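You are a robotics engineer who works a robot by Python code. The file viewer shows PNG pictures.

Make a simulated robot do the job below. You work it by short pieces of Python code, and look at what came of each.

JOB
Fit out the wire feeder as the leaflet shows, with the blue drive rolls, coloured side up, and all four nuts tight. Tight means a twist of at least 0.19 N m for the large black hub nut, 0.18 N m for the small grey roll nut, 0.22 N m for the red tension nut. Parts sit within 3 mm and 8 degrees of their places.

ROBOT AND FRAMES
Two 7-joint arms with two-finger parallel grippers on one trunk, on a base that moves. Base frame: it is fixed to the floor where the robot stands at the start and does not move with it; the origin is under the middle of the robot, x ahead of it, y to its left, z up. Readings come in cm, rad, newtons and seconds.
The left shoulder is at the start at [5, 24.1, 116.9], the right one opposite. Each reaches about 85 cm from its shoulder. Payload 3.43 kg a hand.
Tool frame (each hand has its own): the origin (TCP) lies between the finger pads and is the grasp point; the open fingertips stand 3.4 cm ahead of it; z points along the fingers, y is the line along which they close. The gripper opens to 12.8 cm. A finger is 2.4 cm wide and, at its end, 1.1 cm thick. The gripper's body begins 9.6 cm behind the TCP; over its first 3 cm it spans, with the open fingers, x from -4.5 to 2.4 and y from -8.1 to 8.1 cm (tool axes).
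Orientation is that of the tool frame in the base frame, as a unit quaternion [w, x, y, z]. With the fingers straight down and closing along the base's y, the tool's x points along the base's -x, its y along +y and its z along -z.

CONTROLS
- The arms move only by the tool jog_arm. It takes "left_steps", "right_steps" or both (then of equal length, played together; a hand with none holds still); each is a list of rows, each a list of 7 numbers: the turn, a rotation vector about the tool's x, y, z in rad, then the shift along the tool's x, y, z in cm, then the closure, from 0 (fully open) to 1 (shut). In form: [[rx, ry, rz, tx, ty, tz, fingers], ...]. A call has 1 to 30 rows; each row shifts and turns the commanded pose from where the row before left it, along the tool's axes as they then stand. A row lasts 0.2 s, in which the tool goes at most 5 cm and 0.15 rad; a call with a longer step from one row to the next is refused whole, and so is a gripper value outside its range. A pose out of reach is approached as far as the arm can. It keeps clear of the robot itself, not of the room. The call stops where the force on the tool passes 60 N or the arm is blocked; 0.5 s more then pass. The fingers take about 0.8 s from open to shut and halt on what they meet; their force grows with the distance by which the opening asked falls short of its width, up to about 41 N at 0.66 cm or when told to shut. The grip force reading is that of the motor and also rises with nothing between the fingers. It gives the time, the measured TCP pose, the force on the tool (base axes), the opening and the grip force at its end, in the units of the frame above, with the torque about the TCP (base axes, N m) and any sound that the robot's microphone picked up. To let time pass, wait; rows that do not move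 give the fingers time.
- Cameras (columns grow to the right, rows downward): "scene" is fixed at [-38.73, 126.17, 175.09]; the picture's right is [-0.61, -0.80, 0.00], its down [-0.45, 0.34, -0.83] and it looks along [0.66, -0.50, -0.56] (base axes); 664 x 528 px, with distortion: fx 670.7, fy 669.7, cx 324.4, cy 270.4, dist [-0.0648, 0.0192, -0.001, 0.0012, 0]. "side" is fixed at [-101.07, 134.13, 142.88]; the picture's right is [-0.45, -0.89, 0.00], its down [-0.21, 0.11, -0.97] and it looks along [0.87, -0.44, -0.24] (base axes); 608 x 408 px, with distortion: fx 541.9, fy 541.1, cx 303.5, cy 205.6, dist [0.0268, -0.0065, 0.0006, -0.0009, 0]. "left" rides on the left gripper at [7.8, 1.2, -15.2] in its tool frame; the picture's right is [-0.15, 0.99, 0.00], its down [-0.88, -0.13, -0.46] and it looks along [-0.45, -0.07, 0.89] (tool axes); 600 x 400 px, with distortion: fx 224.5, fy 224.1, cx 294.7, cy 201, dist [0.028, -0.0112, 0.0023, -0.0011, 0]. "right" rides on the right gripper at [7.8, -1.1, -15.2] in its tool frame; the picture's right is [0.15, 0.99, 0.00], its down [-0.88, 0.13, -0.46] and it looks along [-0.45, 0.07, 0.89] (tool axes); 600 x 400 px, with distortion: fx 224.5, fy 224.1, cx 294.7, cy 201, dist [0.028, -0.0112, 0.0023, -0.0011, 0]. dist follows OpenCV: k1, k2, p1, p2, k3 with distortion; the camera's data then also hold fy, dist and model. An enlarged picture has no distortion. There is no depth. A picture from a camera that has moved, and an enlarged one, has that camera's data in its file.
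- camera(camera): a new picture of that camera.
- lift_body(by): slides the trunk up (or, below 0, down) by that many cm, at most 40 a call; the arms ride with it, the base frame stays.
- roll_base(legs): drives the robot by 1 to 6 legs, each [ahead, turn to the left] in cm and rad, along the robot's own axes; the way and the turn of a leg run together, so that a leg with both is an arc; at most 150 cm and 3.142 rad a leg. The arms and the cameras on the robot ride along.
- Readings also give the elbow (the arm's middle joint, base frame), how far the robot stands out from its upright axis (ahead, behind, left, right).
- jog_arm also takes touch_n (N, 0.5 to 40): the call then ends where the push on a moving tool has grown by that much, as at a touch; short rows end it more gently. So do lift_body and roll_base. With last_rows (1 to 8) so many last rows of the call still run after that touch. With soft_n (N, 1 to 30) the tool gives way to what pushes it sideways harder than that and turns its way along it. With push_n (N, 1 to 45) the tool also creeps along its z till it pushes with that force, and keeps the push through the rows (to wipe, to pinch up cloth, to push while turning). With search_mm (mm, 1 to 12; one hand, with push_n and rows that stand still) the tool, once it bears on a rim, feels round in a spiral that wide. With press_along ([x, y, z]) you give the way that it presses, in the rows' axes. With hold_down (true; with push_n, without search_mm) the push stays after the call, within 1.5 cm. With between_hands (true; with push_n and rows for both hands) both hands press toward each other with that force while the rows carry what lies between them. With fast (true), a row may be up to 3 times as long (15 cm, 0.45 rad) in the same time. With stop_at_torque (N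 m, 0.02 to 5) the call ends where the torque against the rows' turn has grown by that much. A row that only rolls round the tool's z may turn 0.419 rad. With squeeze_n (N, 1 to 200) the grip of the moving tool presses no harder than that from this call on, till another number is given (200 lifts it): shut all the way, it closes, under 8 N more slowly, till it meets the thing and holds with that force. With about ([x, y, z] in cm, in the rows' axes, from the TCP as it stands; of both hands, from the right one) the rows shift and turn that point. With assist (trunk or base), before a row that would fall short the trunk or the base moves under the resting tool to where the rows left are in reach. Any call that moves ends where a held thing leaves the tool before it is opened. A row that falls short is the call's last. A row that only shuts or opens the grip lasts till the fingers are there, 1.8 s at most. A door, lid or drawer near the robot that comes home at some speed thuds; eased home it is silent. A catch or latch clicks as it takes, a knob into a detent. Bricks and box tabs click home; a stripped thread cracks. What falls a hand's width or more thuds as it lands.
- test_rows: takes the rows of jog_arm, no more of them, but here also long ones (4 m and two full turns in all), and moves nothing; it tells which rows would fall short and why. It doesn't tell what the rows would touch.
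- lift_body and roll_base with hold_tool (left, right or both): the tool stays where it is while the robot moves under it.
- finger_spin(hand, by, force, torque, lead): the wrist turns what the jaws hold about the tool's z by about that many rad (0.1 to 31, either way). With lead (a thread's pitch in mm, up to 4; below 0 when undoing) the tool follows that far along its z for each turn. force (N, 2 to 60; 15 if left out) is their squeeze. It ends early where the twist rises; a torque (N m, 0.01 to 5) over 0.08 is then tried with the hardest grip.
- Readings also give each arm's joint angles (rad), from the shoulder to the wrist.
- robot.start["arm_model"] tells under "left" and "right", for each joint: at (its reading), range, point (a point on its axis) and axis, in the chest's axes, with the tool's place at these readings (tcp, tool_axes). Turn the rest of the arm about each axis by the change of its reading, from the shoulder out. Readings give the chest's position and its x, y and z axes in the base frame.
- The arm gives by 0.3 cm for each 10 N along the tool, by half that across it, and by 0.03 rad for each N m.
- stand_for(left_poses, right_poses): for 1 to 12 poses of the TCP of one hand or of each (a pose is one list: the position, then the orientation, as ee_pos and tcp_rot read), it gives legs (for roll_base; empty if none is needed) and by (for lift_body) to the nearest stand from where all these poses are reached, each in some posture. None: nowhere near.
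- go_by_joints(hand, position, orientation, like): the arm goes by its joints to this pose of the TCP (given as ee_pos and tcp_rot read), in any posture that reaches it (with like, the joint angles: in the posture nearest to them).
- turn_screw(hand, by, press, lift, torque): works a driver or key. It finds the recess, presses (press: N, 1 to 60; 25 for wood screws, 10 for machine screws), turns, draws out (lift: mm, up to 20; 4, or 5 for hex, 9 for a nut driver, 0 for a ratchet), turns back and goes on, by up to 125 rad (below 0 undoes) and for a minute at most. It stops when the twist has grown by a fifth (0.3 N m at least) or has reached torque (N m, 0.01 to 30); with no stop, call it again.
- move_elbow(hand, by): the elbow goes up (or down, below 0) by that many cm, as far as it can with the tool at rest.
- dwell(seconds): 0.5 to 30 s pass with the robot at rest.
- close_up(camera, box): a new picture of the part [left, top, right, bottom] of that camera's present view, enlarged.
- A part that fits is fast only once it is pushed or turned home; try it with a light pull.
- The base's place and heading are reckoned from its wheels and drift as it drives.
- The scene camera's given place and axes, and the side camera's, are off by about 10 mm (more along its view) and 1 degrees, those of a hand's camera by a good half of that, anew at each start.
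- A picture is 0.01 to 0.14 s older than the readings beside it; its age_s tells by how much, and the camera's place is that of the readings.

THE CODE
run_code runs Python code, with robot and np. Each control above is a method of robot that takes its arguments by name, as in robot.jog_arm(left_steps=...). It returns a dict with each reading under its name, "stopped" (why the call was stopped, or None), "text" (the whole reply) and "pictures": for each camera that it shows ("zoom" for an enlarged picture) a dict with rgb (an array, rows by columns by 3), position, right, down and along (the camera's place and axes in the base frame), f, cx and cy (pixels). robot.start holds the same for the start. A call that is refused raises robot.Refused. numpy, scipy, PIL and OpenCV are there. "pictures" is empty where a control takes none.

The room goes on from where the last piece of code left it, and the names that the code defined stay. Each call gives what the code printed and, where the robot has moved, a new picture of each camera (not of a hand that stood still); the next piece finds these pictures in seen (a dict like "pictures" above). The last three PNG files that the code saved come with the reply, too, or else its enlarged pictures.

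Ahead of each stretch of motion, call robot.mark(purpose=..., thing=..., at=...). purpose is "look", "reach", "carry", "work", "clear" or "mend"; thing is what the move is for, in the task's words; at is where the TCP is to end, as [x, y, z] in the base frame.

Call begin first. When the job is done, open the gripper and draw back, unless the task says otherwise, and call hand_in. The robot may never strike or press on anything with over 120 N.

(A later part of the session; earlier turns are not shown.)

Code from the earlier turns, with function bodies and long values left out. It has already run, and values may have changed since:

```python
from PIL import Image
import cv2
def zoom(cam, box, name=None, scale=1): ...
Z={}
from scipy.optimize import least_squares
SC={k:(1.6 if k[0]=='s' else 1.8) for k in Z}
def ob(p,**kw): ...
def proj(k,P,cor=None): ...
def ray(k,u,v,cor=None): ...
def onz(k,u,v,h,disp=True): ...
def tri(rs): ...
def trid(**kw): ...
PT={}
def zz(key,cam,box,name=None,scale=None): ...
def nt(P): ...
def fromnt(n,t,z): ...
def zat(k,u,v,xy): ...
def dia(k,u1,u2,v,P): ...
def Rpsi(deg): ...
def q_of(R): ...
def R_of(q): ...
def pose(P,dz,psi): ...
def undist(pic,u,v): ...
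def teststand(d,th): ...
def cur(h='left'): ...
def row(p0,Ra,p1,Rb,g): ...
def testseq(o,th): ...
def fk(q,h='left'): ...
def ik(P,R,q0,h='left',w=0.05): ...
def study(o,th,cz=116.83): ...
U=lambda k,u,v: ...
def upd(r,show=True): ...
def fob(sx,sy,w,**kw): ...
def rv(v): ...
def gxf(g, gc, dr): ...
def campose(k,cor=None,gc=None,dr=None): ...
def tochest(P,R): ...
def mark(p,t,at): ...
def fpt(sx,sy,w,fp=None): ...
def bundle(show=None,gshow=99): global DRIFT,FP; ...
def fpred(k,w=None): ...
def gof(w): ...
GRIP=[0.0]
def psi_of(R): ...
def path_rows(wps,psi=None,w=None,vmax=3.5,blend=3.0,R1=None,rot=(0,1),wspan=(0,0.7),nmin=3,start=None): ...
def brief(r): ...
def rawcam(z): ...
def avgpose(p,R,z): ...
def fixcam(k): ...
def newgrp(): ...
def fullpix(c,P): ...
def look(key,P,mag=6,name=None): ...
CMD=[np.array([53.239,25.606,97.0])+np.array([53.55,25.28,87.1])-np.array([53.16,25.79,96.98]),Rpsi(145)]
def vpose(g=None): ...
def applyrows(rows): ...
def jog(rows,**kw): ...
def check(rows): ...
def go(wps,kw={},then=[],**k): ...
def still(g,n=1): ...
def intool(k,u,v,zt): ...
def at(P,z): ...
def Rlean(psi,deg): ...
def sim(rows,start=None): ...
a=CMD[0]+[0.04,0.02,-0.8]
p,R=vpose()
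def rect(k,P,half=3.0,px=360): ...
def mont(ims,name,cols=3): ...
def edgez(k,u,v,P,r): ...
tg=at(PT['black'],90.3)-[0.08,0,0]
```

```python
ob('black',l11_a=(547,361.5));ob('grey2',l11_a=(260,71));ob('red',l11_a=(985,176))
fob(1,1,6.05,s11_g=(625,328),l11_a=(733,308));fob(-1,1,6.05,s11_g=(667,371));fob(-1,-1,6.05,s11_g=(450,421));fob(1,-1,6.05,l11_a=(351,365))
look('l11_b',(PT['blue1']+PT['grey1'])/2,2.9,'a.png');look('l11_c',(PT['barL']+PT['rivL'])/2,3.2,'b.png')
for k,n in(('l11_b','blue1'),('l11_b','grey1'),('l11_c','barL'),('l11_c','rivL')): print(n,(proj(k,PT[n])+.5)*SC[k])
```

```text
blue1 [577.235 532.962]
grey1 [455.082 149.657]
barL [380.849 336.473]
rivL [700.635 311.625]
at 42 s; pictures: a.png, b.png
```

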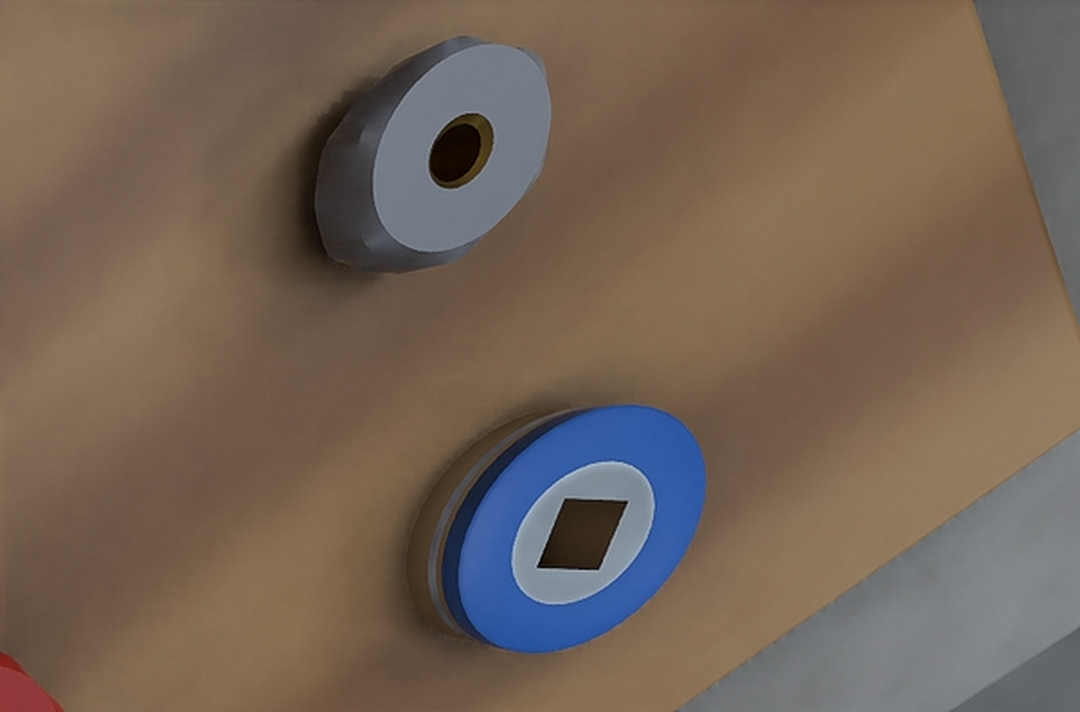

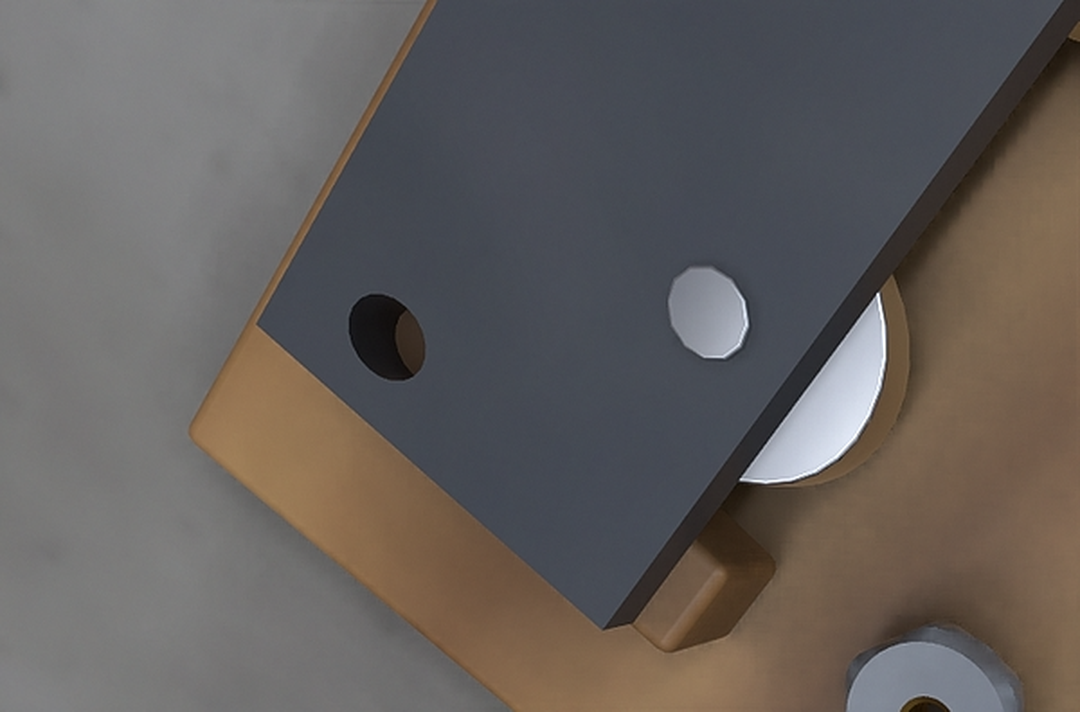

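```python
ob('blue1',l11_b=(582.5,534.5));ob('grey1',l11_b=(461.5,150.5));ob('barL',l11_c=(387,337.5));ob('rivL',l11_c=(707,312))
bundle(['black','hub'],4)
p,R=vpose(); print('true-cmd',p-CMD[0])
d=at(PT['black'],87.4)-p; print(d)
assert np.hypot(*d[:2])<0.4
go([CMD[0]+d],vmax=1.2,w=5.4,then=still(1),kw=dict(squeeze_n=25))
newgrp()
look('l12_a',PT['black'],3,'a.png');look('s12_g',PT['black'],6,'b.png')
for k in('l12_a','s12_g'): print((proj(k,PT['black'])+.5)*SC[k])
```

```text
chi2 126.7 rms 0.54 drift [ 0.17  -0.137  0.003] finger [1.168 0.079 3.395 0.008] [0.01  0.009 0.048 0.034]
s [-0.963  0.23   0.447] [ 0.449 -1.109 -1.823] sd [0.046 0.063 0.053] [0.161 0.125 0.182]
d [-0.229 -0.005  0.473] [ 0.845 -0.126  0.738] sd [0.051 0.071 0.047] [0.224 0.166 0.23 ]
l [ 0.111 -0.409  0.544] [-0.143 -0.419  0.318] sd [0.053 0.049 0.065] [0.02  0.043 0.056]
g6 [-0.013  0.037  0.001] [ 0.048  0.017 -0.017]
g9 [-0.04   0.292 -0.199] [-0.043 -0.029  0.014]
g10 [-0.022 -0.002 -0.   ] [-0.006  0.058  0.001]
g11 [-0.127 -0.26   0.252] [ 0.028  0.039 -0.022]
black [61.458 28.334 85.343] [67.412  5.958 85.343] [0.047 0.044 0.064]
hub [45.733 67.825 93.991] [65.92  48.438 93.991] [0.044 0.039 0.062]
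true-cmd [-0.04  -0.025  0.037]
[ 0.109  0.002 -2.937]
clock: 44.1; force: [-0.3, -0.3, -0.2]; wrist_torque: [0.04, 0.04, 0.01]; gripper_width: 4.56; finger_force: 23.3; joint angles: [1.539, 0.611, -1.745, 2.035, -1.682, 1.41, 0.806]; left joints allow a turn about the tool's z of: [3.665, -2.269]; robot x, y, heading: [29.69, 4.95, 0.341]; chest position: [30.03, 4.97, 117.22]
   TCP [61.43 28.36 87.43] psi 163.79 lean mrad [ 2.  -0.3] stopped: None
   meas-cmd [-0.068  0.001  0.067] 5 rows
g12 avg pose [61.484 28.371 87.407] cmd [61.498 28.359 87.363]
[538.23 358.57]
[532.34  422.943]
at 44 s; pictures: scene, left, side, a.png, b.png
```

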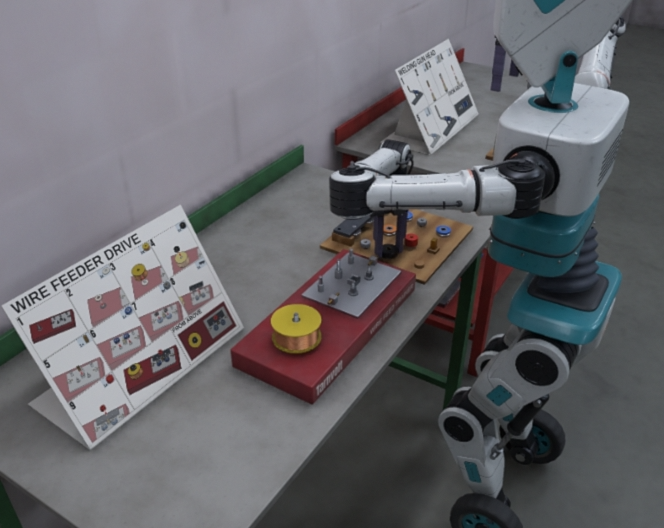

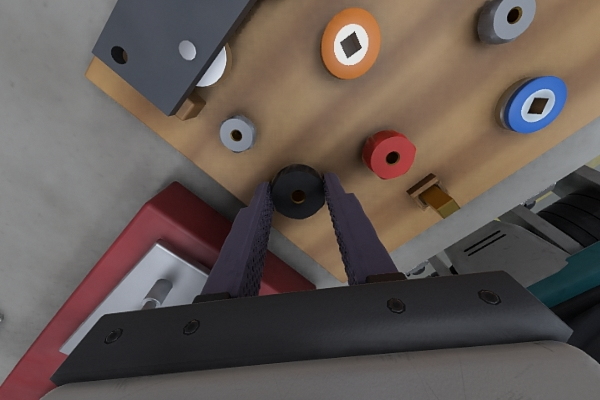

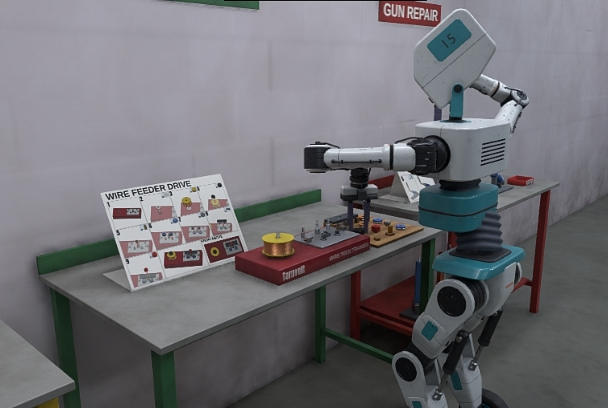

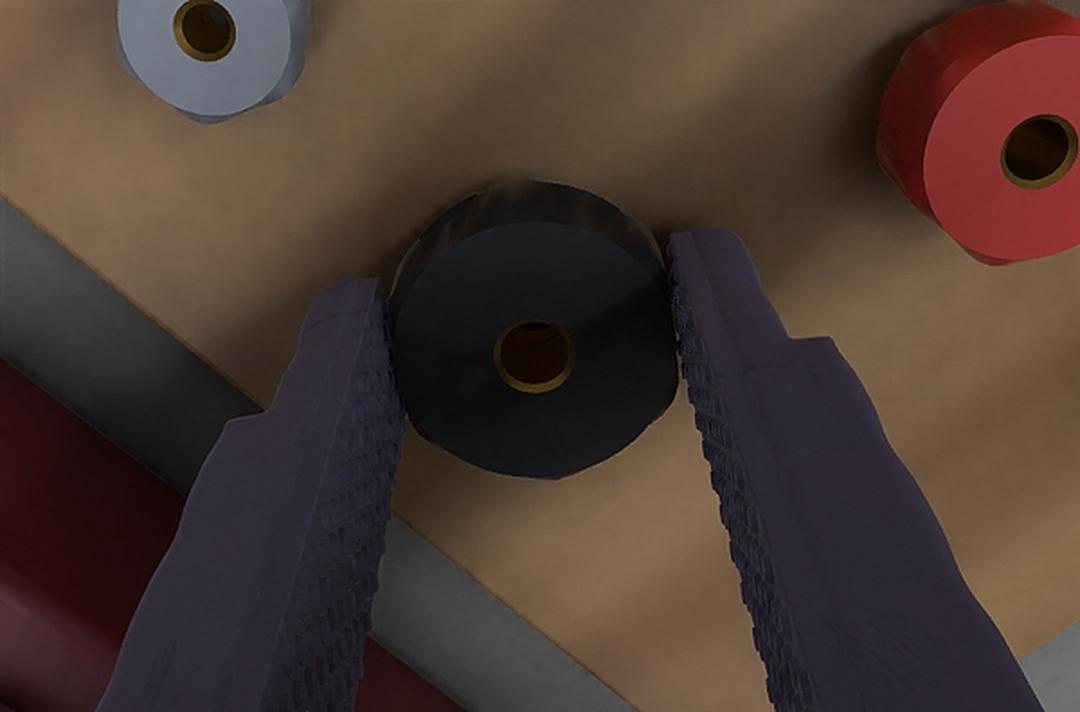

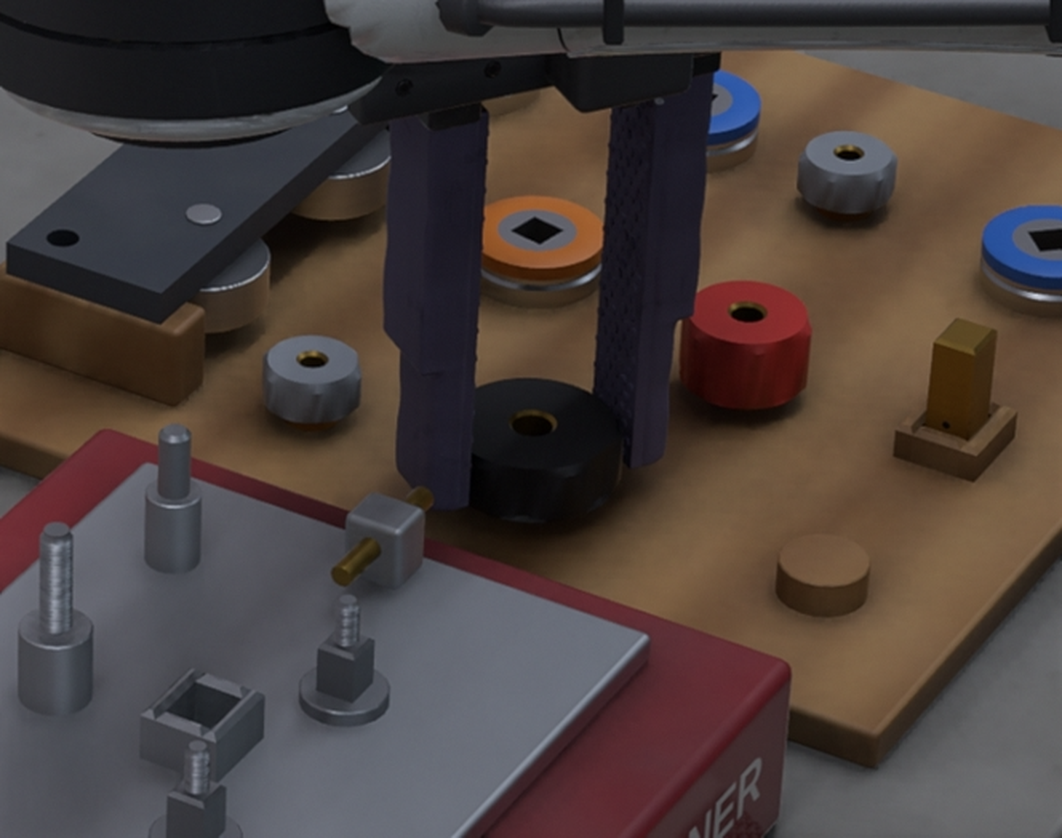

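```python
print(intool('l12_a',535,356,2.05))
tg=at(PT['hub'],98.2)-[0.06,0.10,0]
mark('carry','black hub nut',at(PT['hub'],97.5))
go([at(CMD[0],100),at(tg,100.5),tg],vmax=4.5,blend=5)
newgrp();p,R=vpose();P=p+R@[0,0,2.05]
look('l13_a',P,4,'a.png');look('s13_g',P,6,'b.png');look('d13_g',P,6,'c.png');
for k in('l13_a','s13_g','d13_g'): print((proj(k,P)+.5)*SC[k])
```

```text
[0.042 0.    2.05 ]
clock: 47.9; force: [-0.3, 0.1, -0.6]; wrist_torque: [-0.01, 0.01, -0.02]; gripper_width: 4.52; finger_force: 23.7; joint angles: [1.656, 1.592, -1.503, 1.705, -1.552, 1.723, -0.515]; left joints allow a turn about the tool's z of: [2.443, -3.491]; robot x, y, heading: [29.69, 4.95, 0.341]; chest position: [29.99, 4.96, 116.93]
   TCP [45.76 67.83 98.26] psi 163.67 lean mrad [-0.3 -2. ] stopped: None
   meas-cmd [0.087 0.105 0.06 ] 17 rows
g13 avg pose [45.742 67.875 98.218] cmd [45.673 67.725 98.2  ]
[541.029 355.145]
[530.442 418.158]
[547.521 369.643]
at 48 s; pictures: scene, left, side, a.png, b.png, c.png
```

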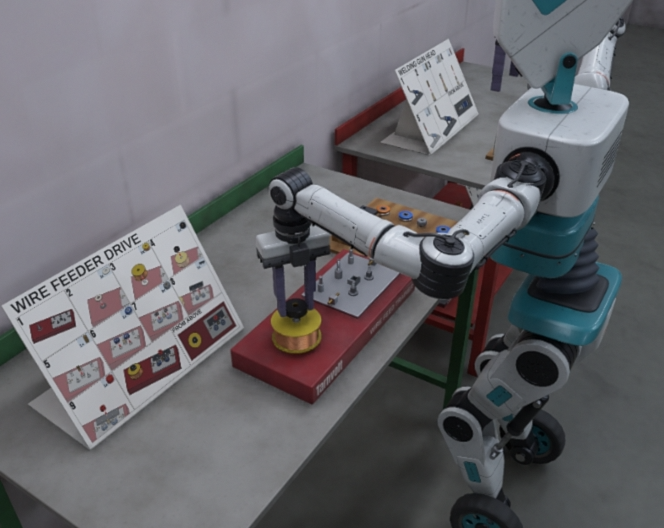

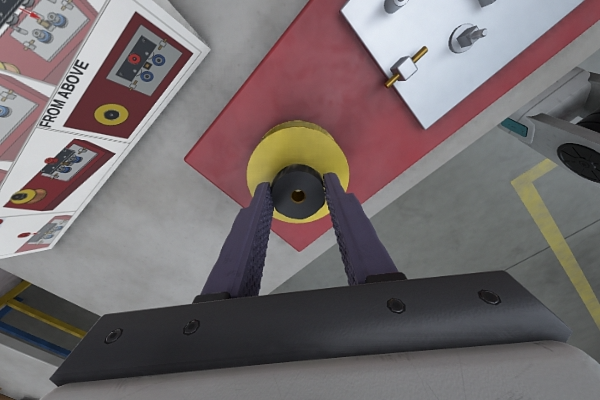

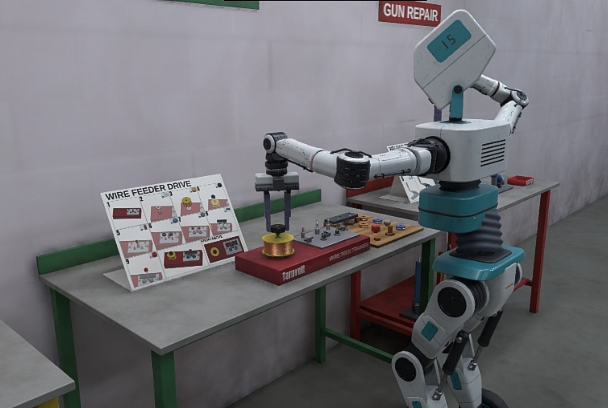

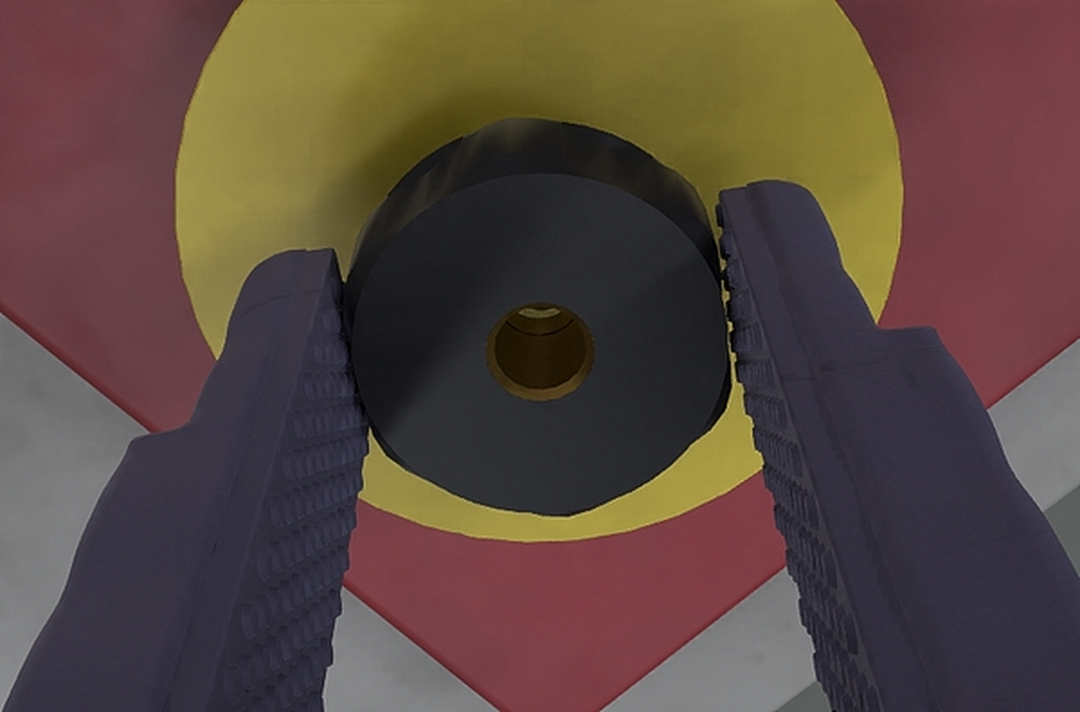

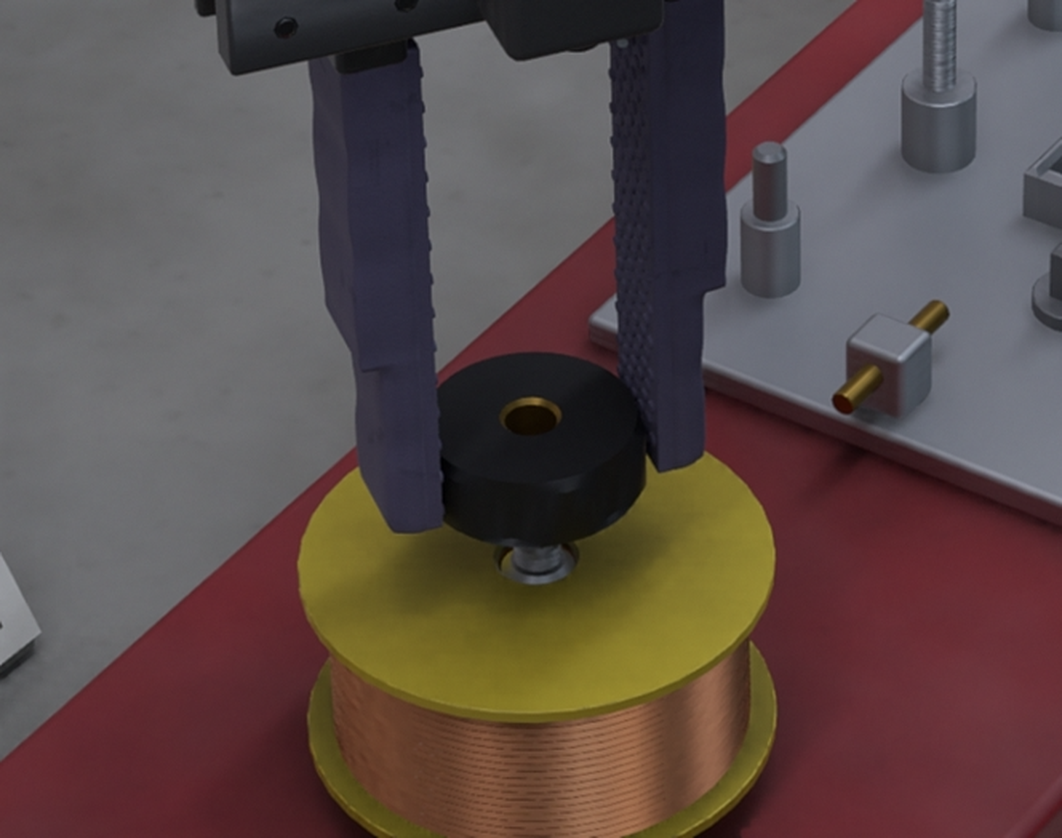

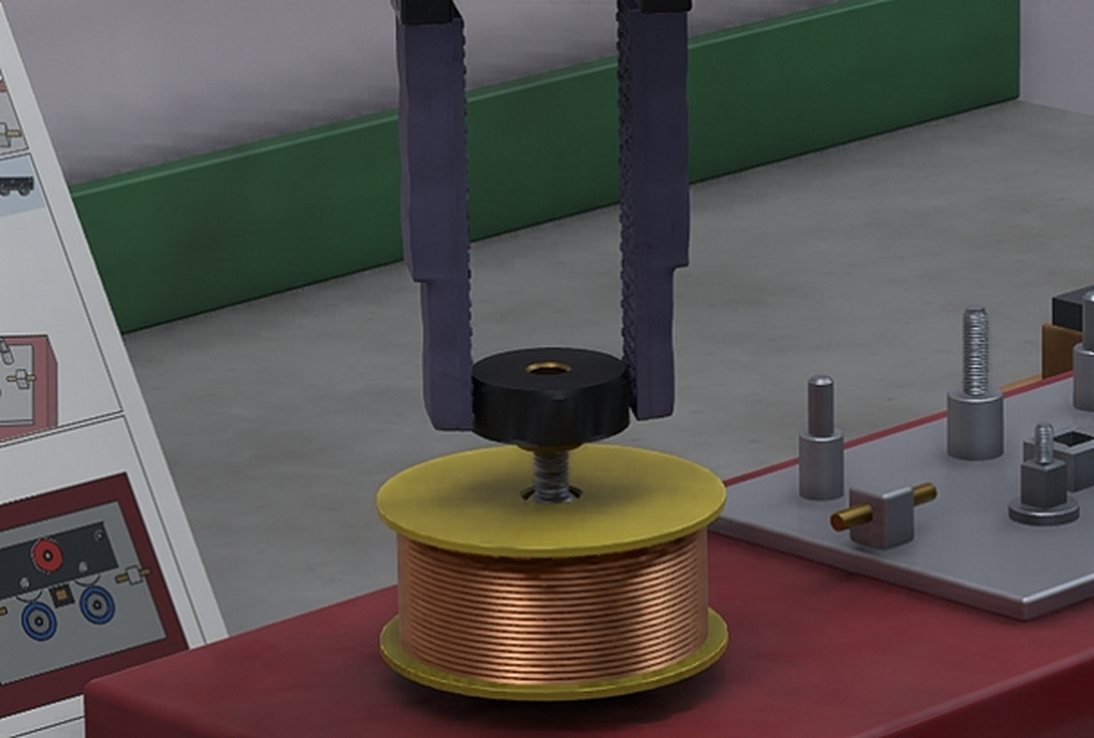

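```python
ob('n13',l13_a=(540,351.5),s13_g=(530,416),d13_g=(549.5,369))
W=trid(s13_g=(530,416),d13_g=(549.5,369)); W2=trid(l13_a=(540,351.5),s13_g=(530,416),d13_g=(549.5,369)); print(W,W2,PT['hub'])
def circ(k,P,r,band=0.25,arcs=None,sign=0):
    im=cv2.GaussianBlur(Z[k]['rgb'].astype(np.float32),(0,0),0.8); P=np.array(P,float); H,W_=im.shape[:2]
    for it in range(3):
        th=np.radians(np.arange(0,360,2.)); rs=np.linspace(r-band,r+band,81)
        X=P+np.stack([np.outer(np.cos(th),rs),np.outer(np.sin(th),rs),np.zeros((len(th),len(rs)))],-1)
        uv=proj(k,X).astype(np.float32); ok=((uv[...,0]>1)&(uv[...,0]<W_-2)&(uv[...,1]>1)&(uv[...,1]<H-2)).all(1)
        pr=cv2.remap(im,uv[...,0],uv[...,1],cv2.INTER_CUBIC); pr=cv2.GaussianBlur(pr,(7,1),1.5); g=np.linalg.norm(np.gradient(pr,axis=1),axis=2)
        j=g.argmax(1); st=g.max(1); ok&=(st>0.25*np.percentile(st[ok],80))&(j>2)&(j<78)
        pts=X[np.arange(len(th)),j,:2][ok]
        s=least_squares(lambda x:np.hypot(*(pts-x[:2]).T)-x[2],[P[0],P[1],r],loss='cauchy',f_scale=0.015)
        P[:2]=s.x[:2]; r=s.x[2]; band=max(band*.6,0.08)
    return P,round(float(r),3),int((abs(s.fun)<0.03).sum())
for k in ('l13_a','s13_g','d13_g'): print(k,circ(k,at(PT['hub'],92.36),4.97))
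look('l13_p',PT['shL'],4,'a.png'); print((proj('l13_p',PT['shL'])+.5)*1.8)
```

```text
[45.833 67.793 96.144] [45.785 67.835 96.175] [45.733 67.825 93.991]
l13_a (array([45.73 , 67.863, 92.36 ]), 4.992, 96)
s13_g (array([45.825, 67.783, 92.36 ]), 4.999, 119)
d13_g (array([45.992, 67.722, 92.36 ]), 5.009, 107)
[531.619 239.319]
at 48 s; pictures: a.png
```

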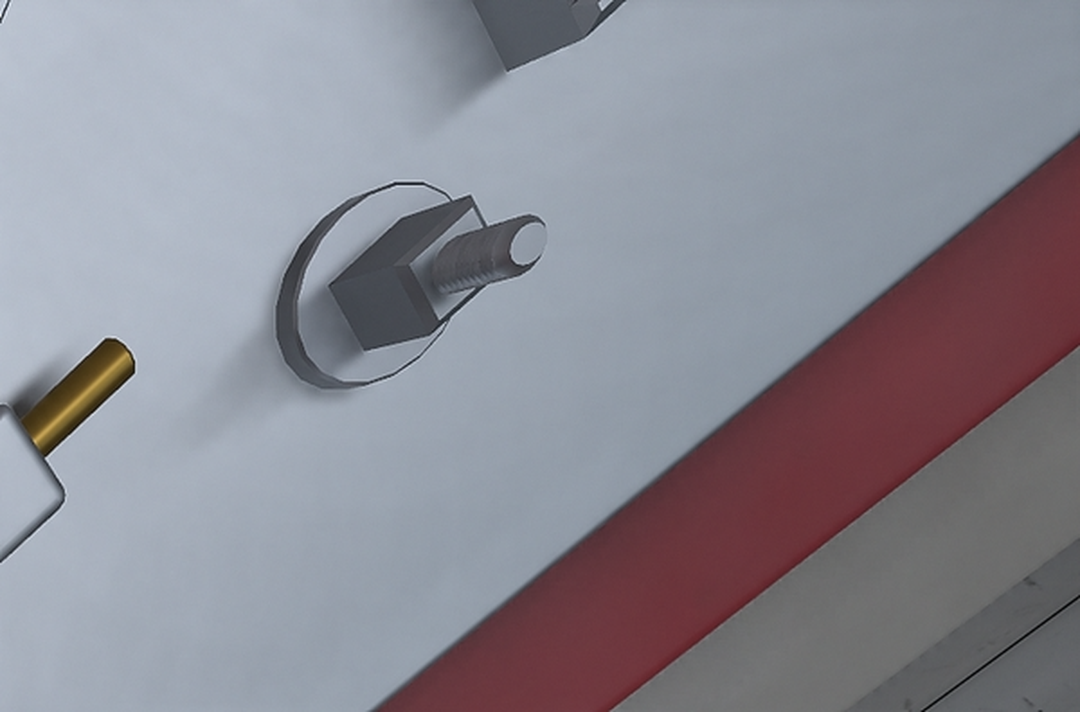

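```python
ob('shL',l13_p=(528,243))
def shift_rows(d,n,g=None):
    return [row(CMD[0],CMD[1],CMD[0]+np.array(d,float)/n,CMD[1],GRIP[0] if g is None else g) for _ in range(n)]
r=jog(shift_rows([-0.04,0,-0.1],1)+shift_rows([0,0,-1.2],12),touch_n=3)
newgrp();p,R=vpose();P=p+R@[0,0,2.05]
look('d14_g',P,6,'c.png');
```

```text
clock: 50.7; force: [-0.3, -0.7, -0.3]; wrist_torque: [0.02, -0.03, 0.0]; gripper_width: 4.52; finger_force: 23.7; joint angles: [1.639, 1.597, -1.511, 1.71, -1.553, 1.696, -0.515]; left joints allow a turn about the tool's z of: [2.443, -3.491]; robot x, y, heading: [29.69, 4.95, 0.341]; chest position: [30.0, 4.95, 116.93]; stopped in row 12 (left hand): the force on the tool changed by as much as was asked; the commanded pose now lies on the row's line, as far along as the tool got
   TCP [45.72 67.82 97.43] psi 163.79 lean mrad [-0.3 -2. ] stopped: stopped in row 12 (left hand): the force on the tool changed by as much as was asked; the commanded pose now lies on the row's line, as far along as the tool got
   meas-cmd [0.087 0.095 0.53 ] 13 rows
g14 avg pose [45.683 67.837 97.358] cmd [45.633 67.725 96.9  ]
at 51 s; pictures: scene, left, side, c.png
```

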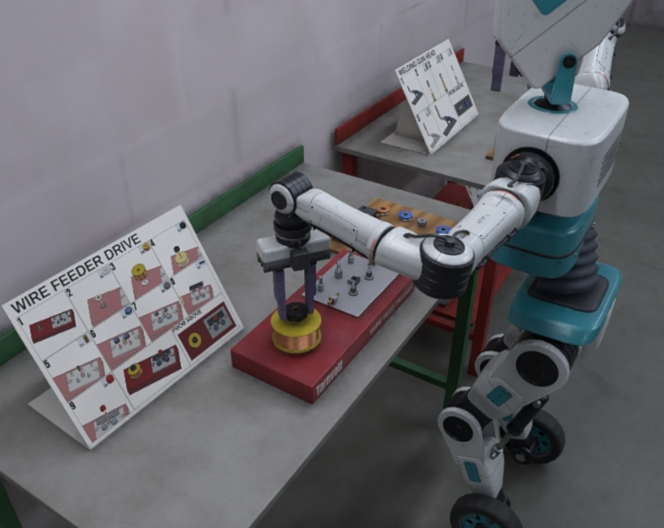

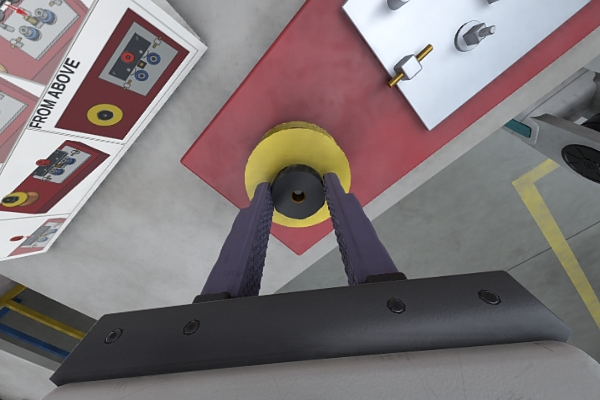

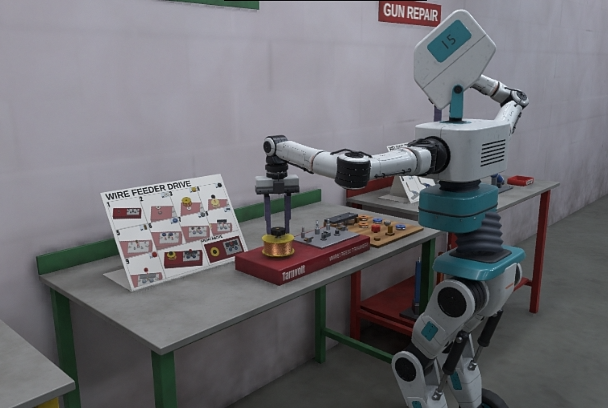

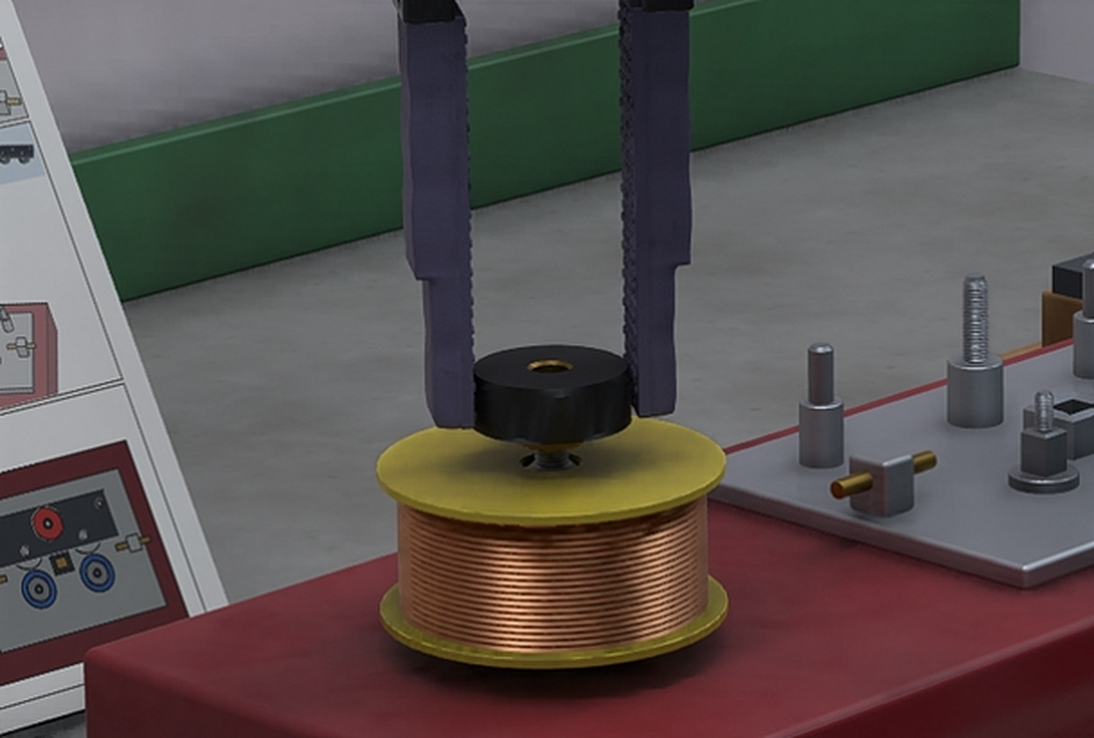

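```python
CMD[0][2]=97.35
z0=zat('d14_g',550,367,PT['hub']); print('nut top',z0)
mark('work','black hub nut',at(PT['hub'],96.55))
r=brief(robot.finger_spin(hand='left',by=9.4,force=15,torque=0.28,lead=1.5))
newgrp();p,R=vpose();P=at(PT['hub'],95.2)
look('d15_g',P,6,'c.png');look('l15_a',P,4,'a.png');
```

```text
nut top 95.29271097388936
clock: 77.7; force: [-1.0, -0.3, -0.3]; mean force: [0.17, -0.18, 0.24]; wrist_torque: [-0.03, 0.01, 0.0]; gripper_width: 6.88; finger_force: 0.0; joint angles: [0.908, 1.606, -0.81, 1.709, -1.532, 1.665, -0.492]; robot x, y, heading: [29.69, 4.95, 0.341]; chest position: [30.0, 4.95, 116.93]; fingers rolled: 9.407; strokes: 5
   TCP [45.65 67.86 97.02] psi 165.3 lean mrad [-0.3 -2. ] stopped: None
g15 avg pose [45.655 67.808 97.058] cmd [45.633 67.725 97.35 ]
at 78 s; pictures: scene, left, side, c.png, a.png
```

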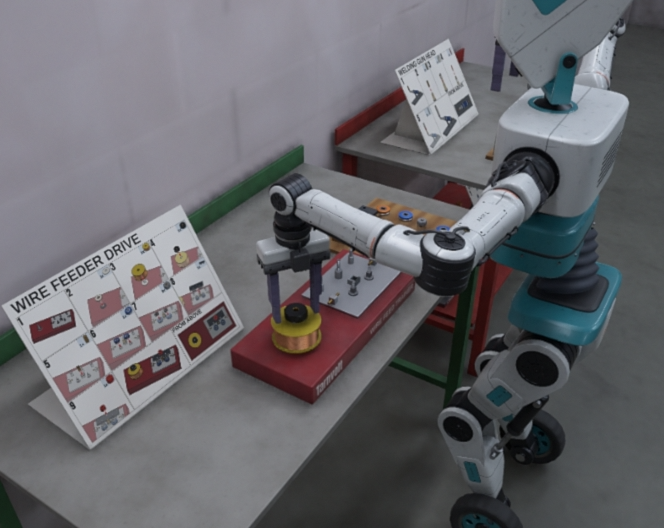

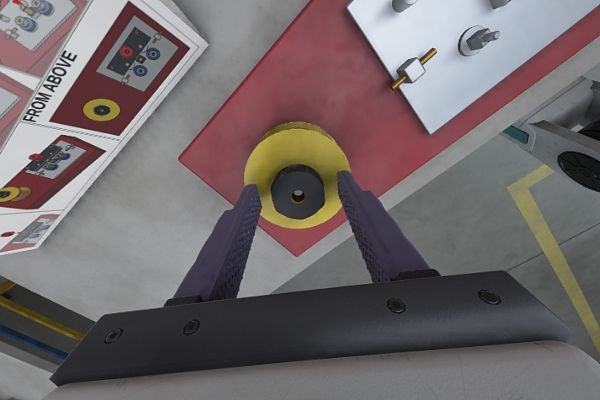

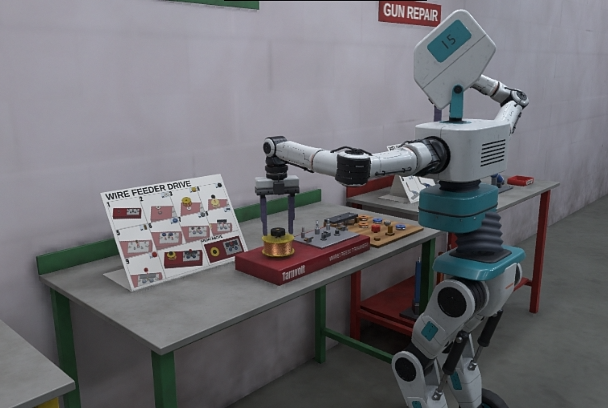

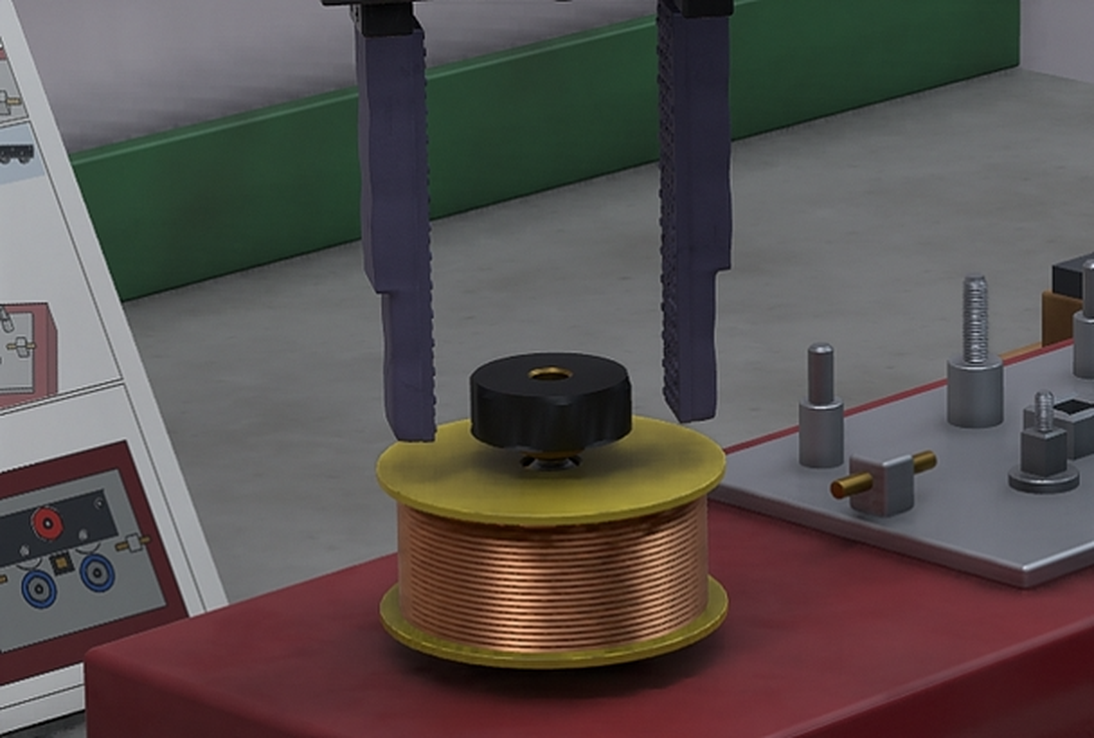

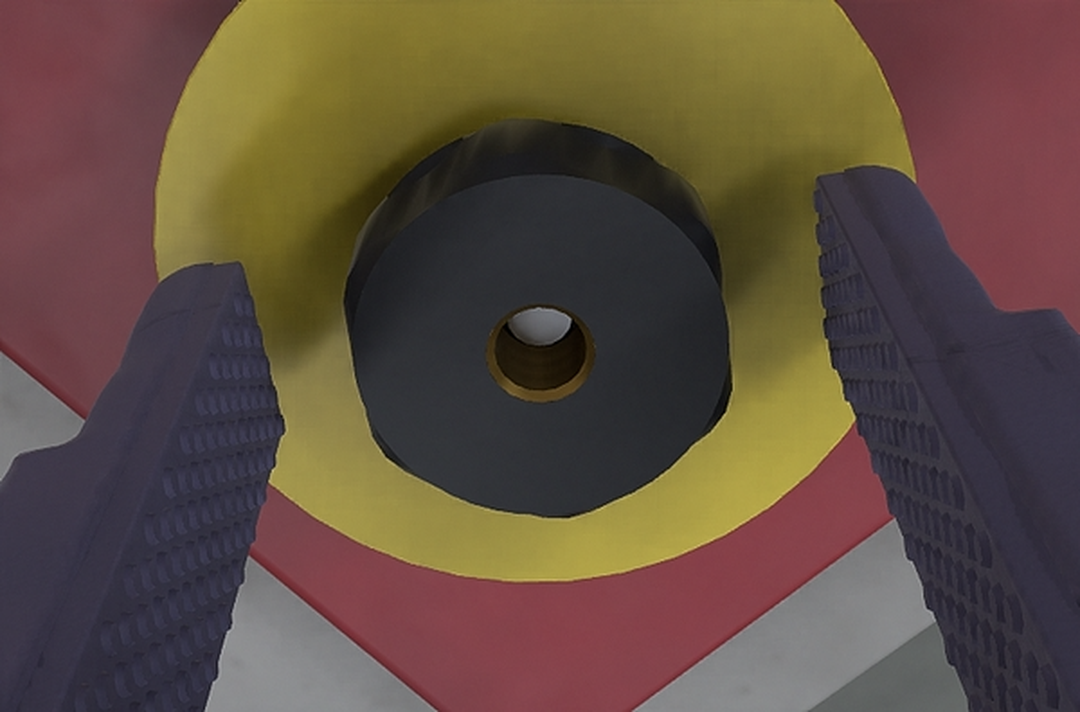

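```python
print('nut top',zat('d15_g',550,374.5,PT['hub']))
r=brief(robot.finger_spin(hand='left',by=31,force=15,torque=0.28,lead=1.5))
newgrp();p,R=vpose();P=at(PT['hub'],95.2)
look('d16_g',P,6,'c.png');look('l16_a',P,4,'a.png');
```

```text
nut top 95.07028841741132
clock: 129.0; force: [-0.2, -0.6, -0.8]; mean force: [-0.15, -0.12, -0.08]; wrist_torque: [-0.01, 0.02, -0.01]; gripper_width: 6.97; finger_force: 0.1; joint angles: [0.438, 1.642, -0.394, 1.7, -1.489, 1.609, 0.71]; robot x, y, heading: [29.69, 4.95, 0.341]; chest position: [30.0, 4.95, 116.93]; fingers rolled: 15.516; strokes: 8; stopped: the twist at the wrist rose to the torque asked for
   TCP [45.65 67.92 96.69] psi 234.51 lean mrad [  1.9 -12.5] stopped: the twist at the wrist rose to the torque asked for
g16 avg pose [45.619 67.885 96.667] cmd [45.633 67.725 97.35 ]
at 129 s; pictures: scene, left, side, c.png, a.png
```

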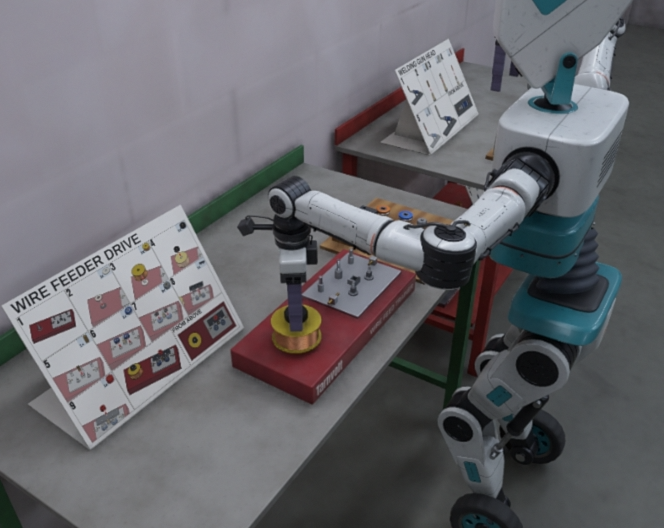

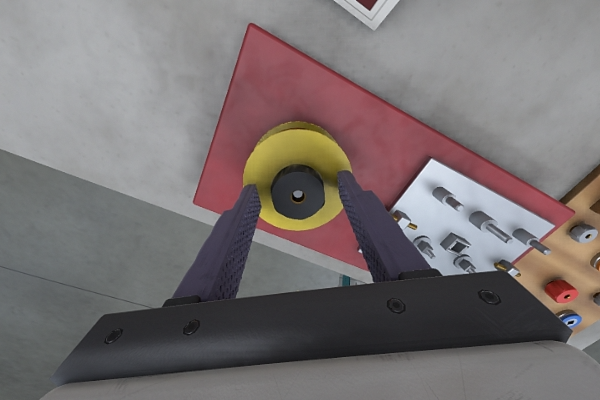

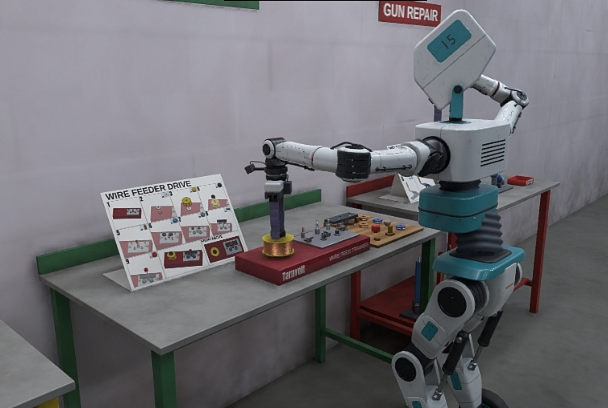

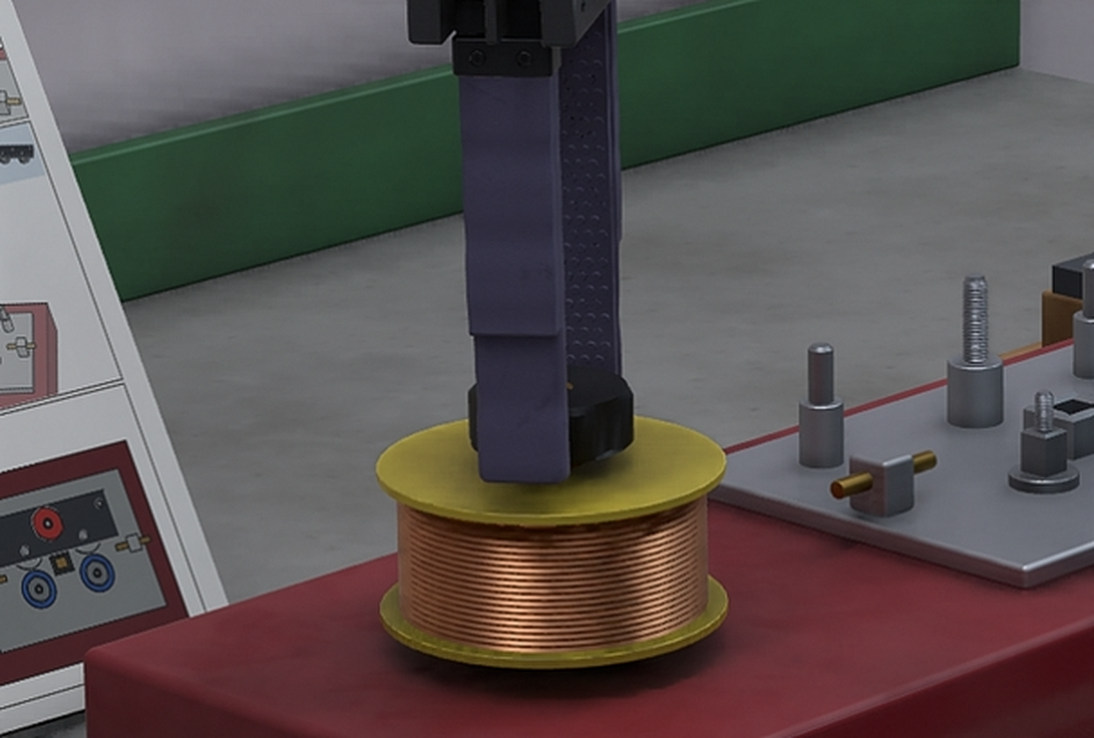

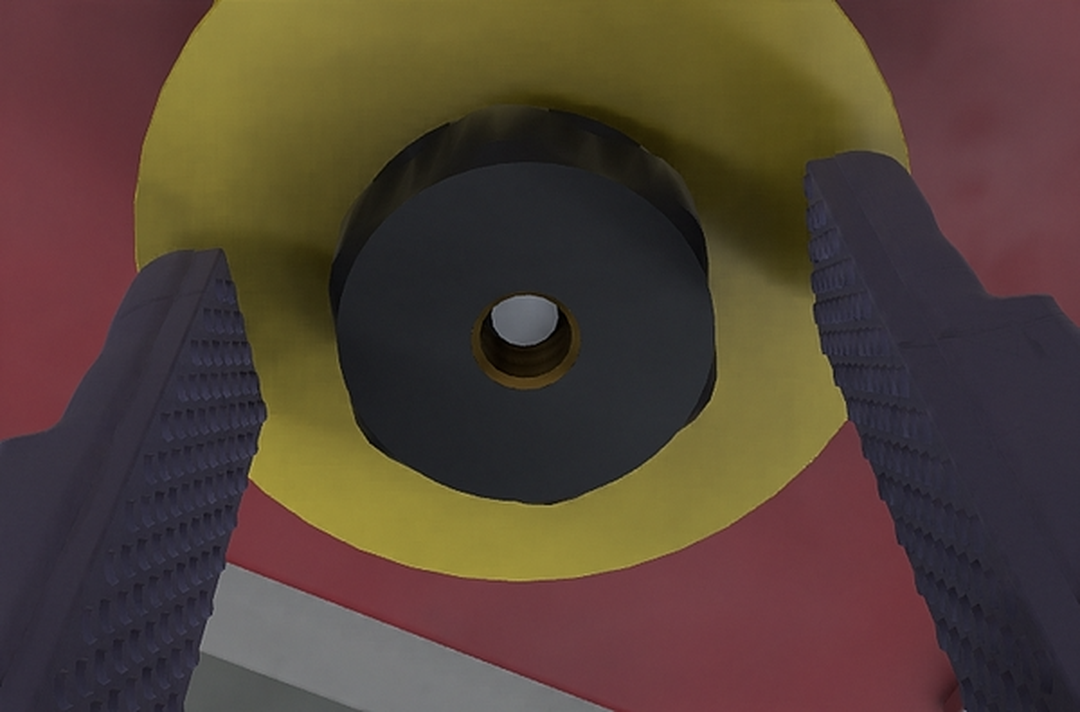

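```python
print('collar bottom at g15',edgez('d15_g',551,461,PT['hub'],0.92),'g14',edgez('d14_g',551,453,PT['hub'],0.92))
def quad(k,pts,z):
    Q=np.array([onz(k,u,v,z) for u,v in pts]); e=np.roll(Q,-1,0)-Q
    a=np.degrees(np.angle(np.sum(np.exp(4j*np.arctan2(e[:,1],e[:,0]))))/4)%90
    print(k,'centre',Q.mean(0),nt(Q.mean(0)),'sides',np.linalg.norm(e,axis=1),'angle',a.round(2)); return Q.mean(0),a
quad('l3_b',[(816,384),(914,442),(838,572),(744,518)],PT['brass'][2]-0.08)
quad('l2_a',[(879,182),(926,212),(891,276),(844,250)],PT['brass'][2]-0.08)
quad('l11_b',[(565,498),(628,501),(600,570),(537,568)],PT['blue1'][2])
quad('l1_tray',[(202,234),(235,253),(222,280),(189,261)],PT['blue1'][2])
quad('l1_tray',[(294,590),(324,584),(337,611),(307,617)],PT['blue2'][2])
c1=trid(l1_plate=(465,306),l_plate=(575,316),s_plate=(612,420)); c2=trid(l1_plate=(569,290),l9_p=(457,490),l_plate=(668,277)); c3=trid(l9_p=(457,399),s_plate=(486,437)); print(nt(c1),nt(c2),nt(c3))
t1=trid(l1_plate=(480,413),l9_p=(610,381),l_plate=(622,408)); t2=trid(l1_plate=(583,399),l9_p=(501,396),l_plate=(714,371)); print(nt(t1),nt(t2))
S=fromnt(65.75,25.97,t1[2]+0.1)
mont([rect('l1_plate',S,1.8),rect('l9_p',S,1.8),rect('s_plate',S,1.8),rect('l1_plate',at(PT['shL'],89.43),1.8),rect('l9_p',at(PT['shL'],89.43),1.8),rect('l9_p',at(PT['shR'],89.43),1.8)],'a.png')
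```

```text
collar bottom at g15 92.78261386176455 g14 93.02026966071911
l3_b centre [56.04  17.939 86.642] [58.807 -2.002 86.642] sides [1.163 1.385 1.153 1.375] angle 19.65
l2_a centre [56.058 17.962 86.642] [58.832 -1.986 86.642] sides [1.155 1.372 1.144 1.422] angle 18.86
l11_b centre [60.353  9.95  84.562] [ 60.174 -10.977  84.562] sides [1.057 1.059 1.078 1.073] angle 63.09
l1_tray centre [60.364  9.952 84.562] [ 60.186 -10.979  84.562] sides [1.023 1.061 1.031 1.055] angle 64.86
l1_tray centre [72.111 12.402 84.559] [ 72.071 -12.633  84.559] sides [1.073 1.053 1.082 1.056] angle 21.91
[64.735 24.816 87.784] [64.74  27.107 87.78 ] [66.803 27.108 87.825]
[66.807 24.831 89.01 ] [66.834 27.071 88.985]
at 129 s; pictures: a.png
```

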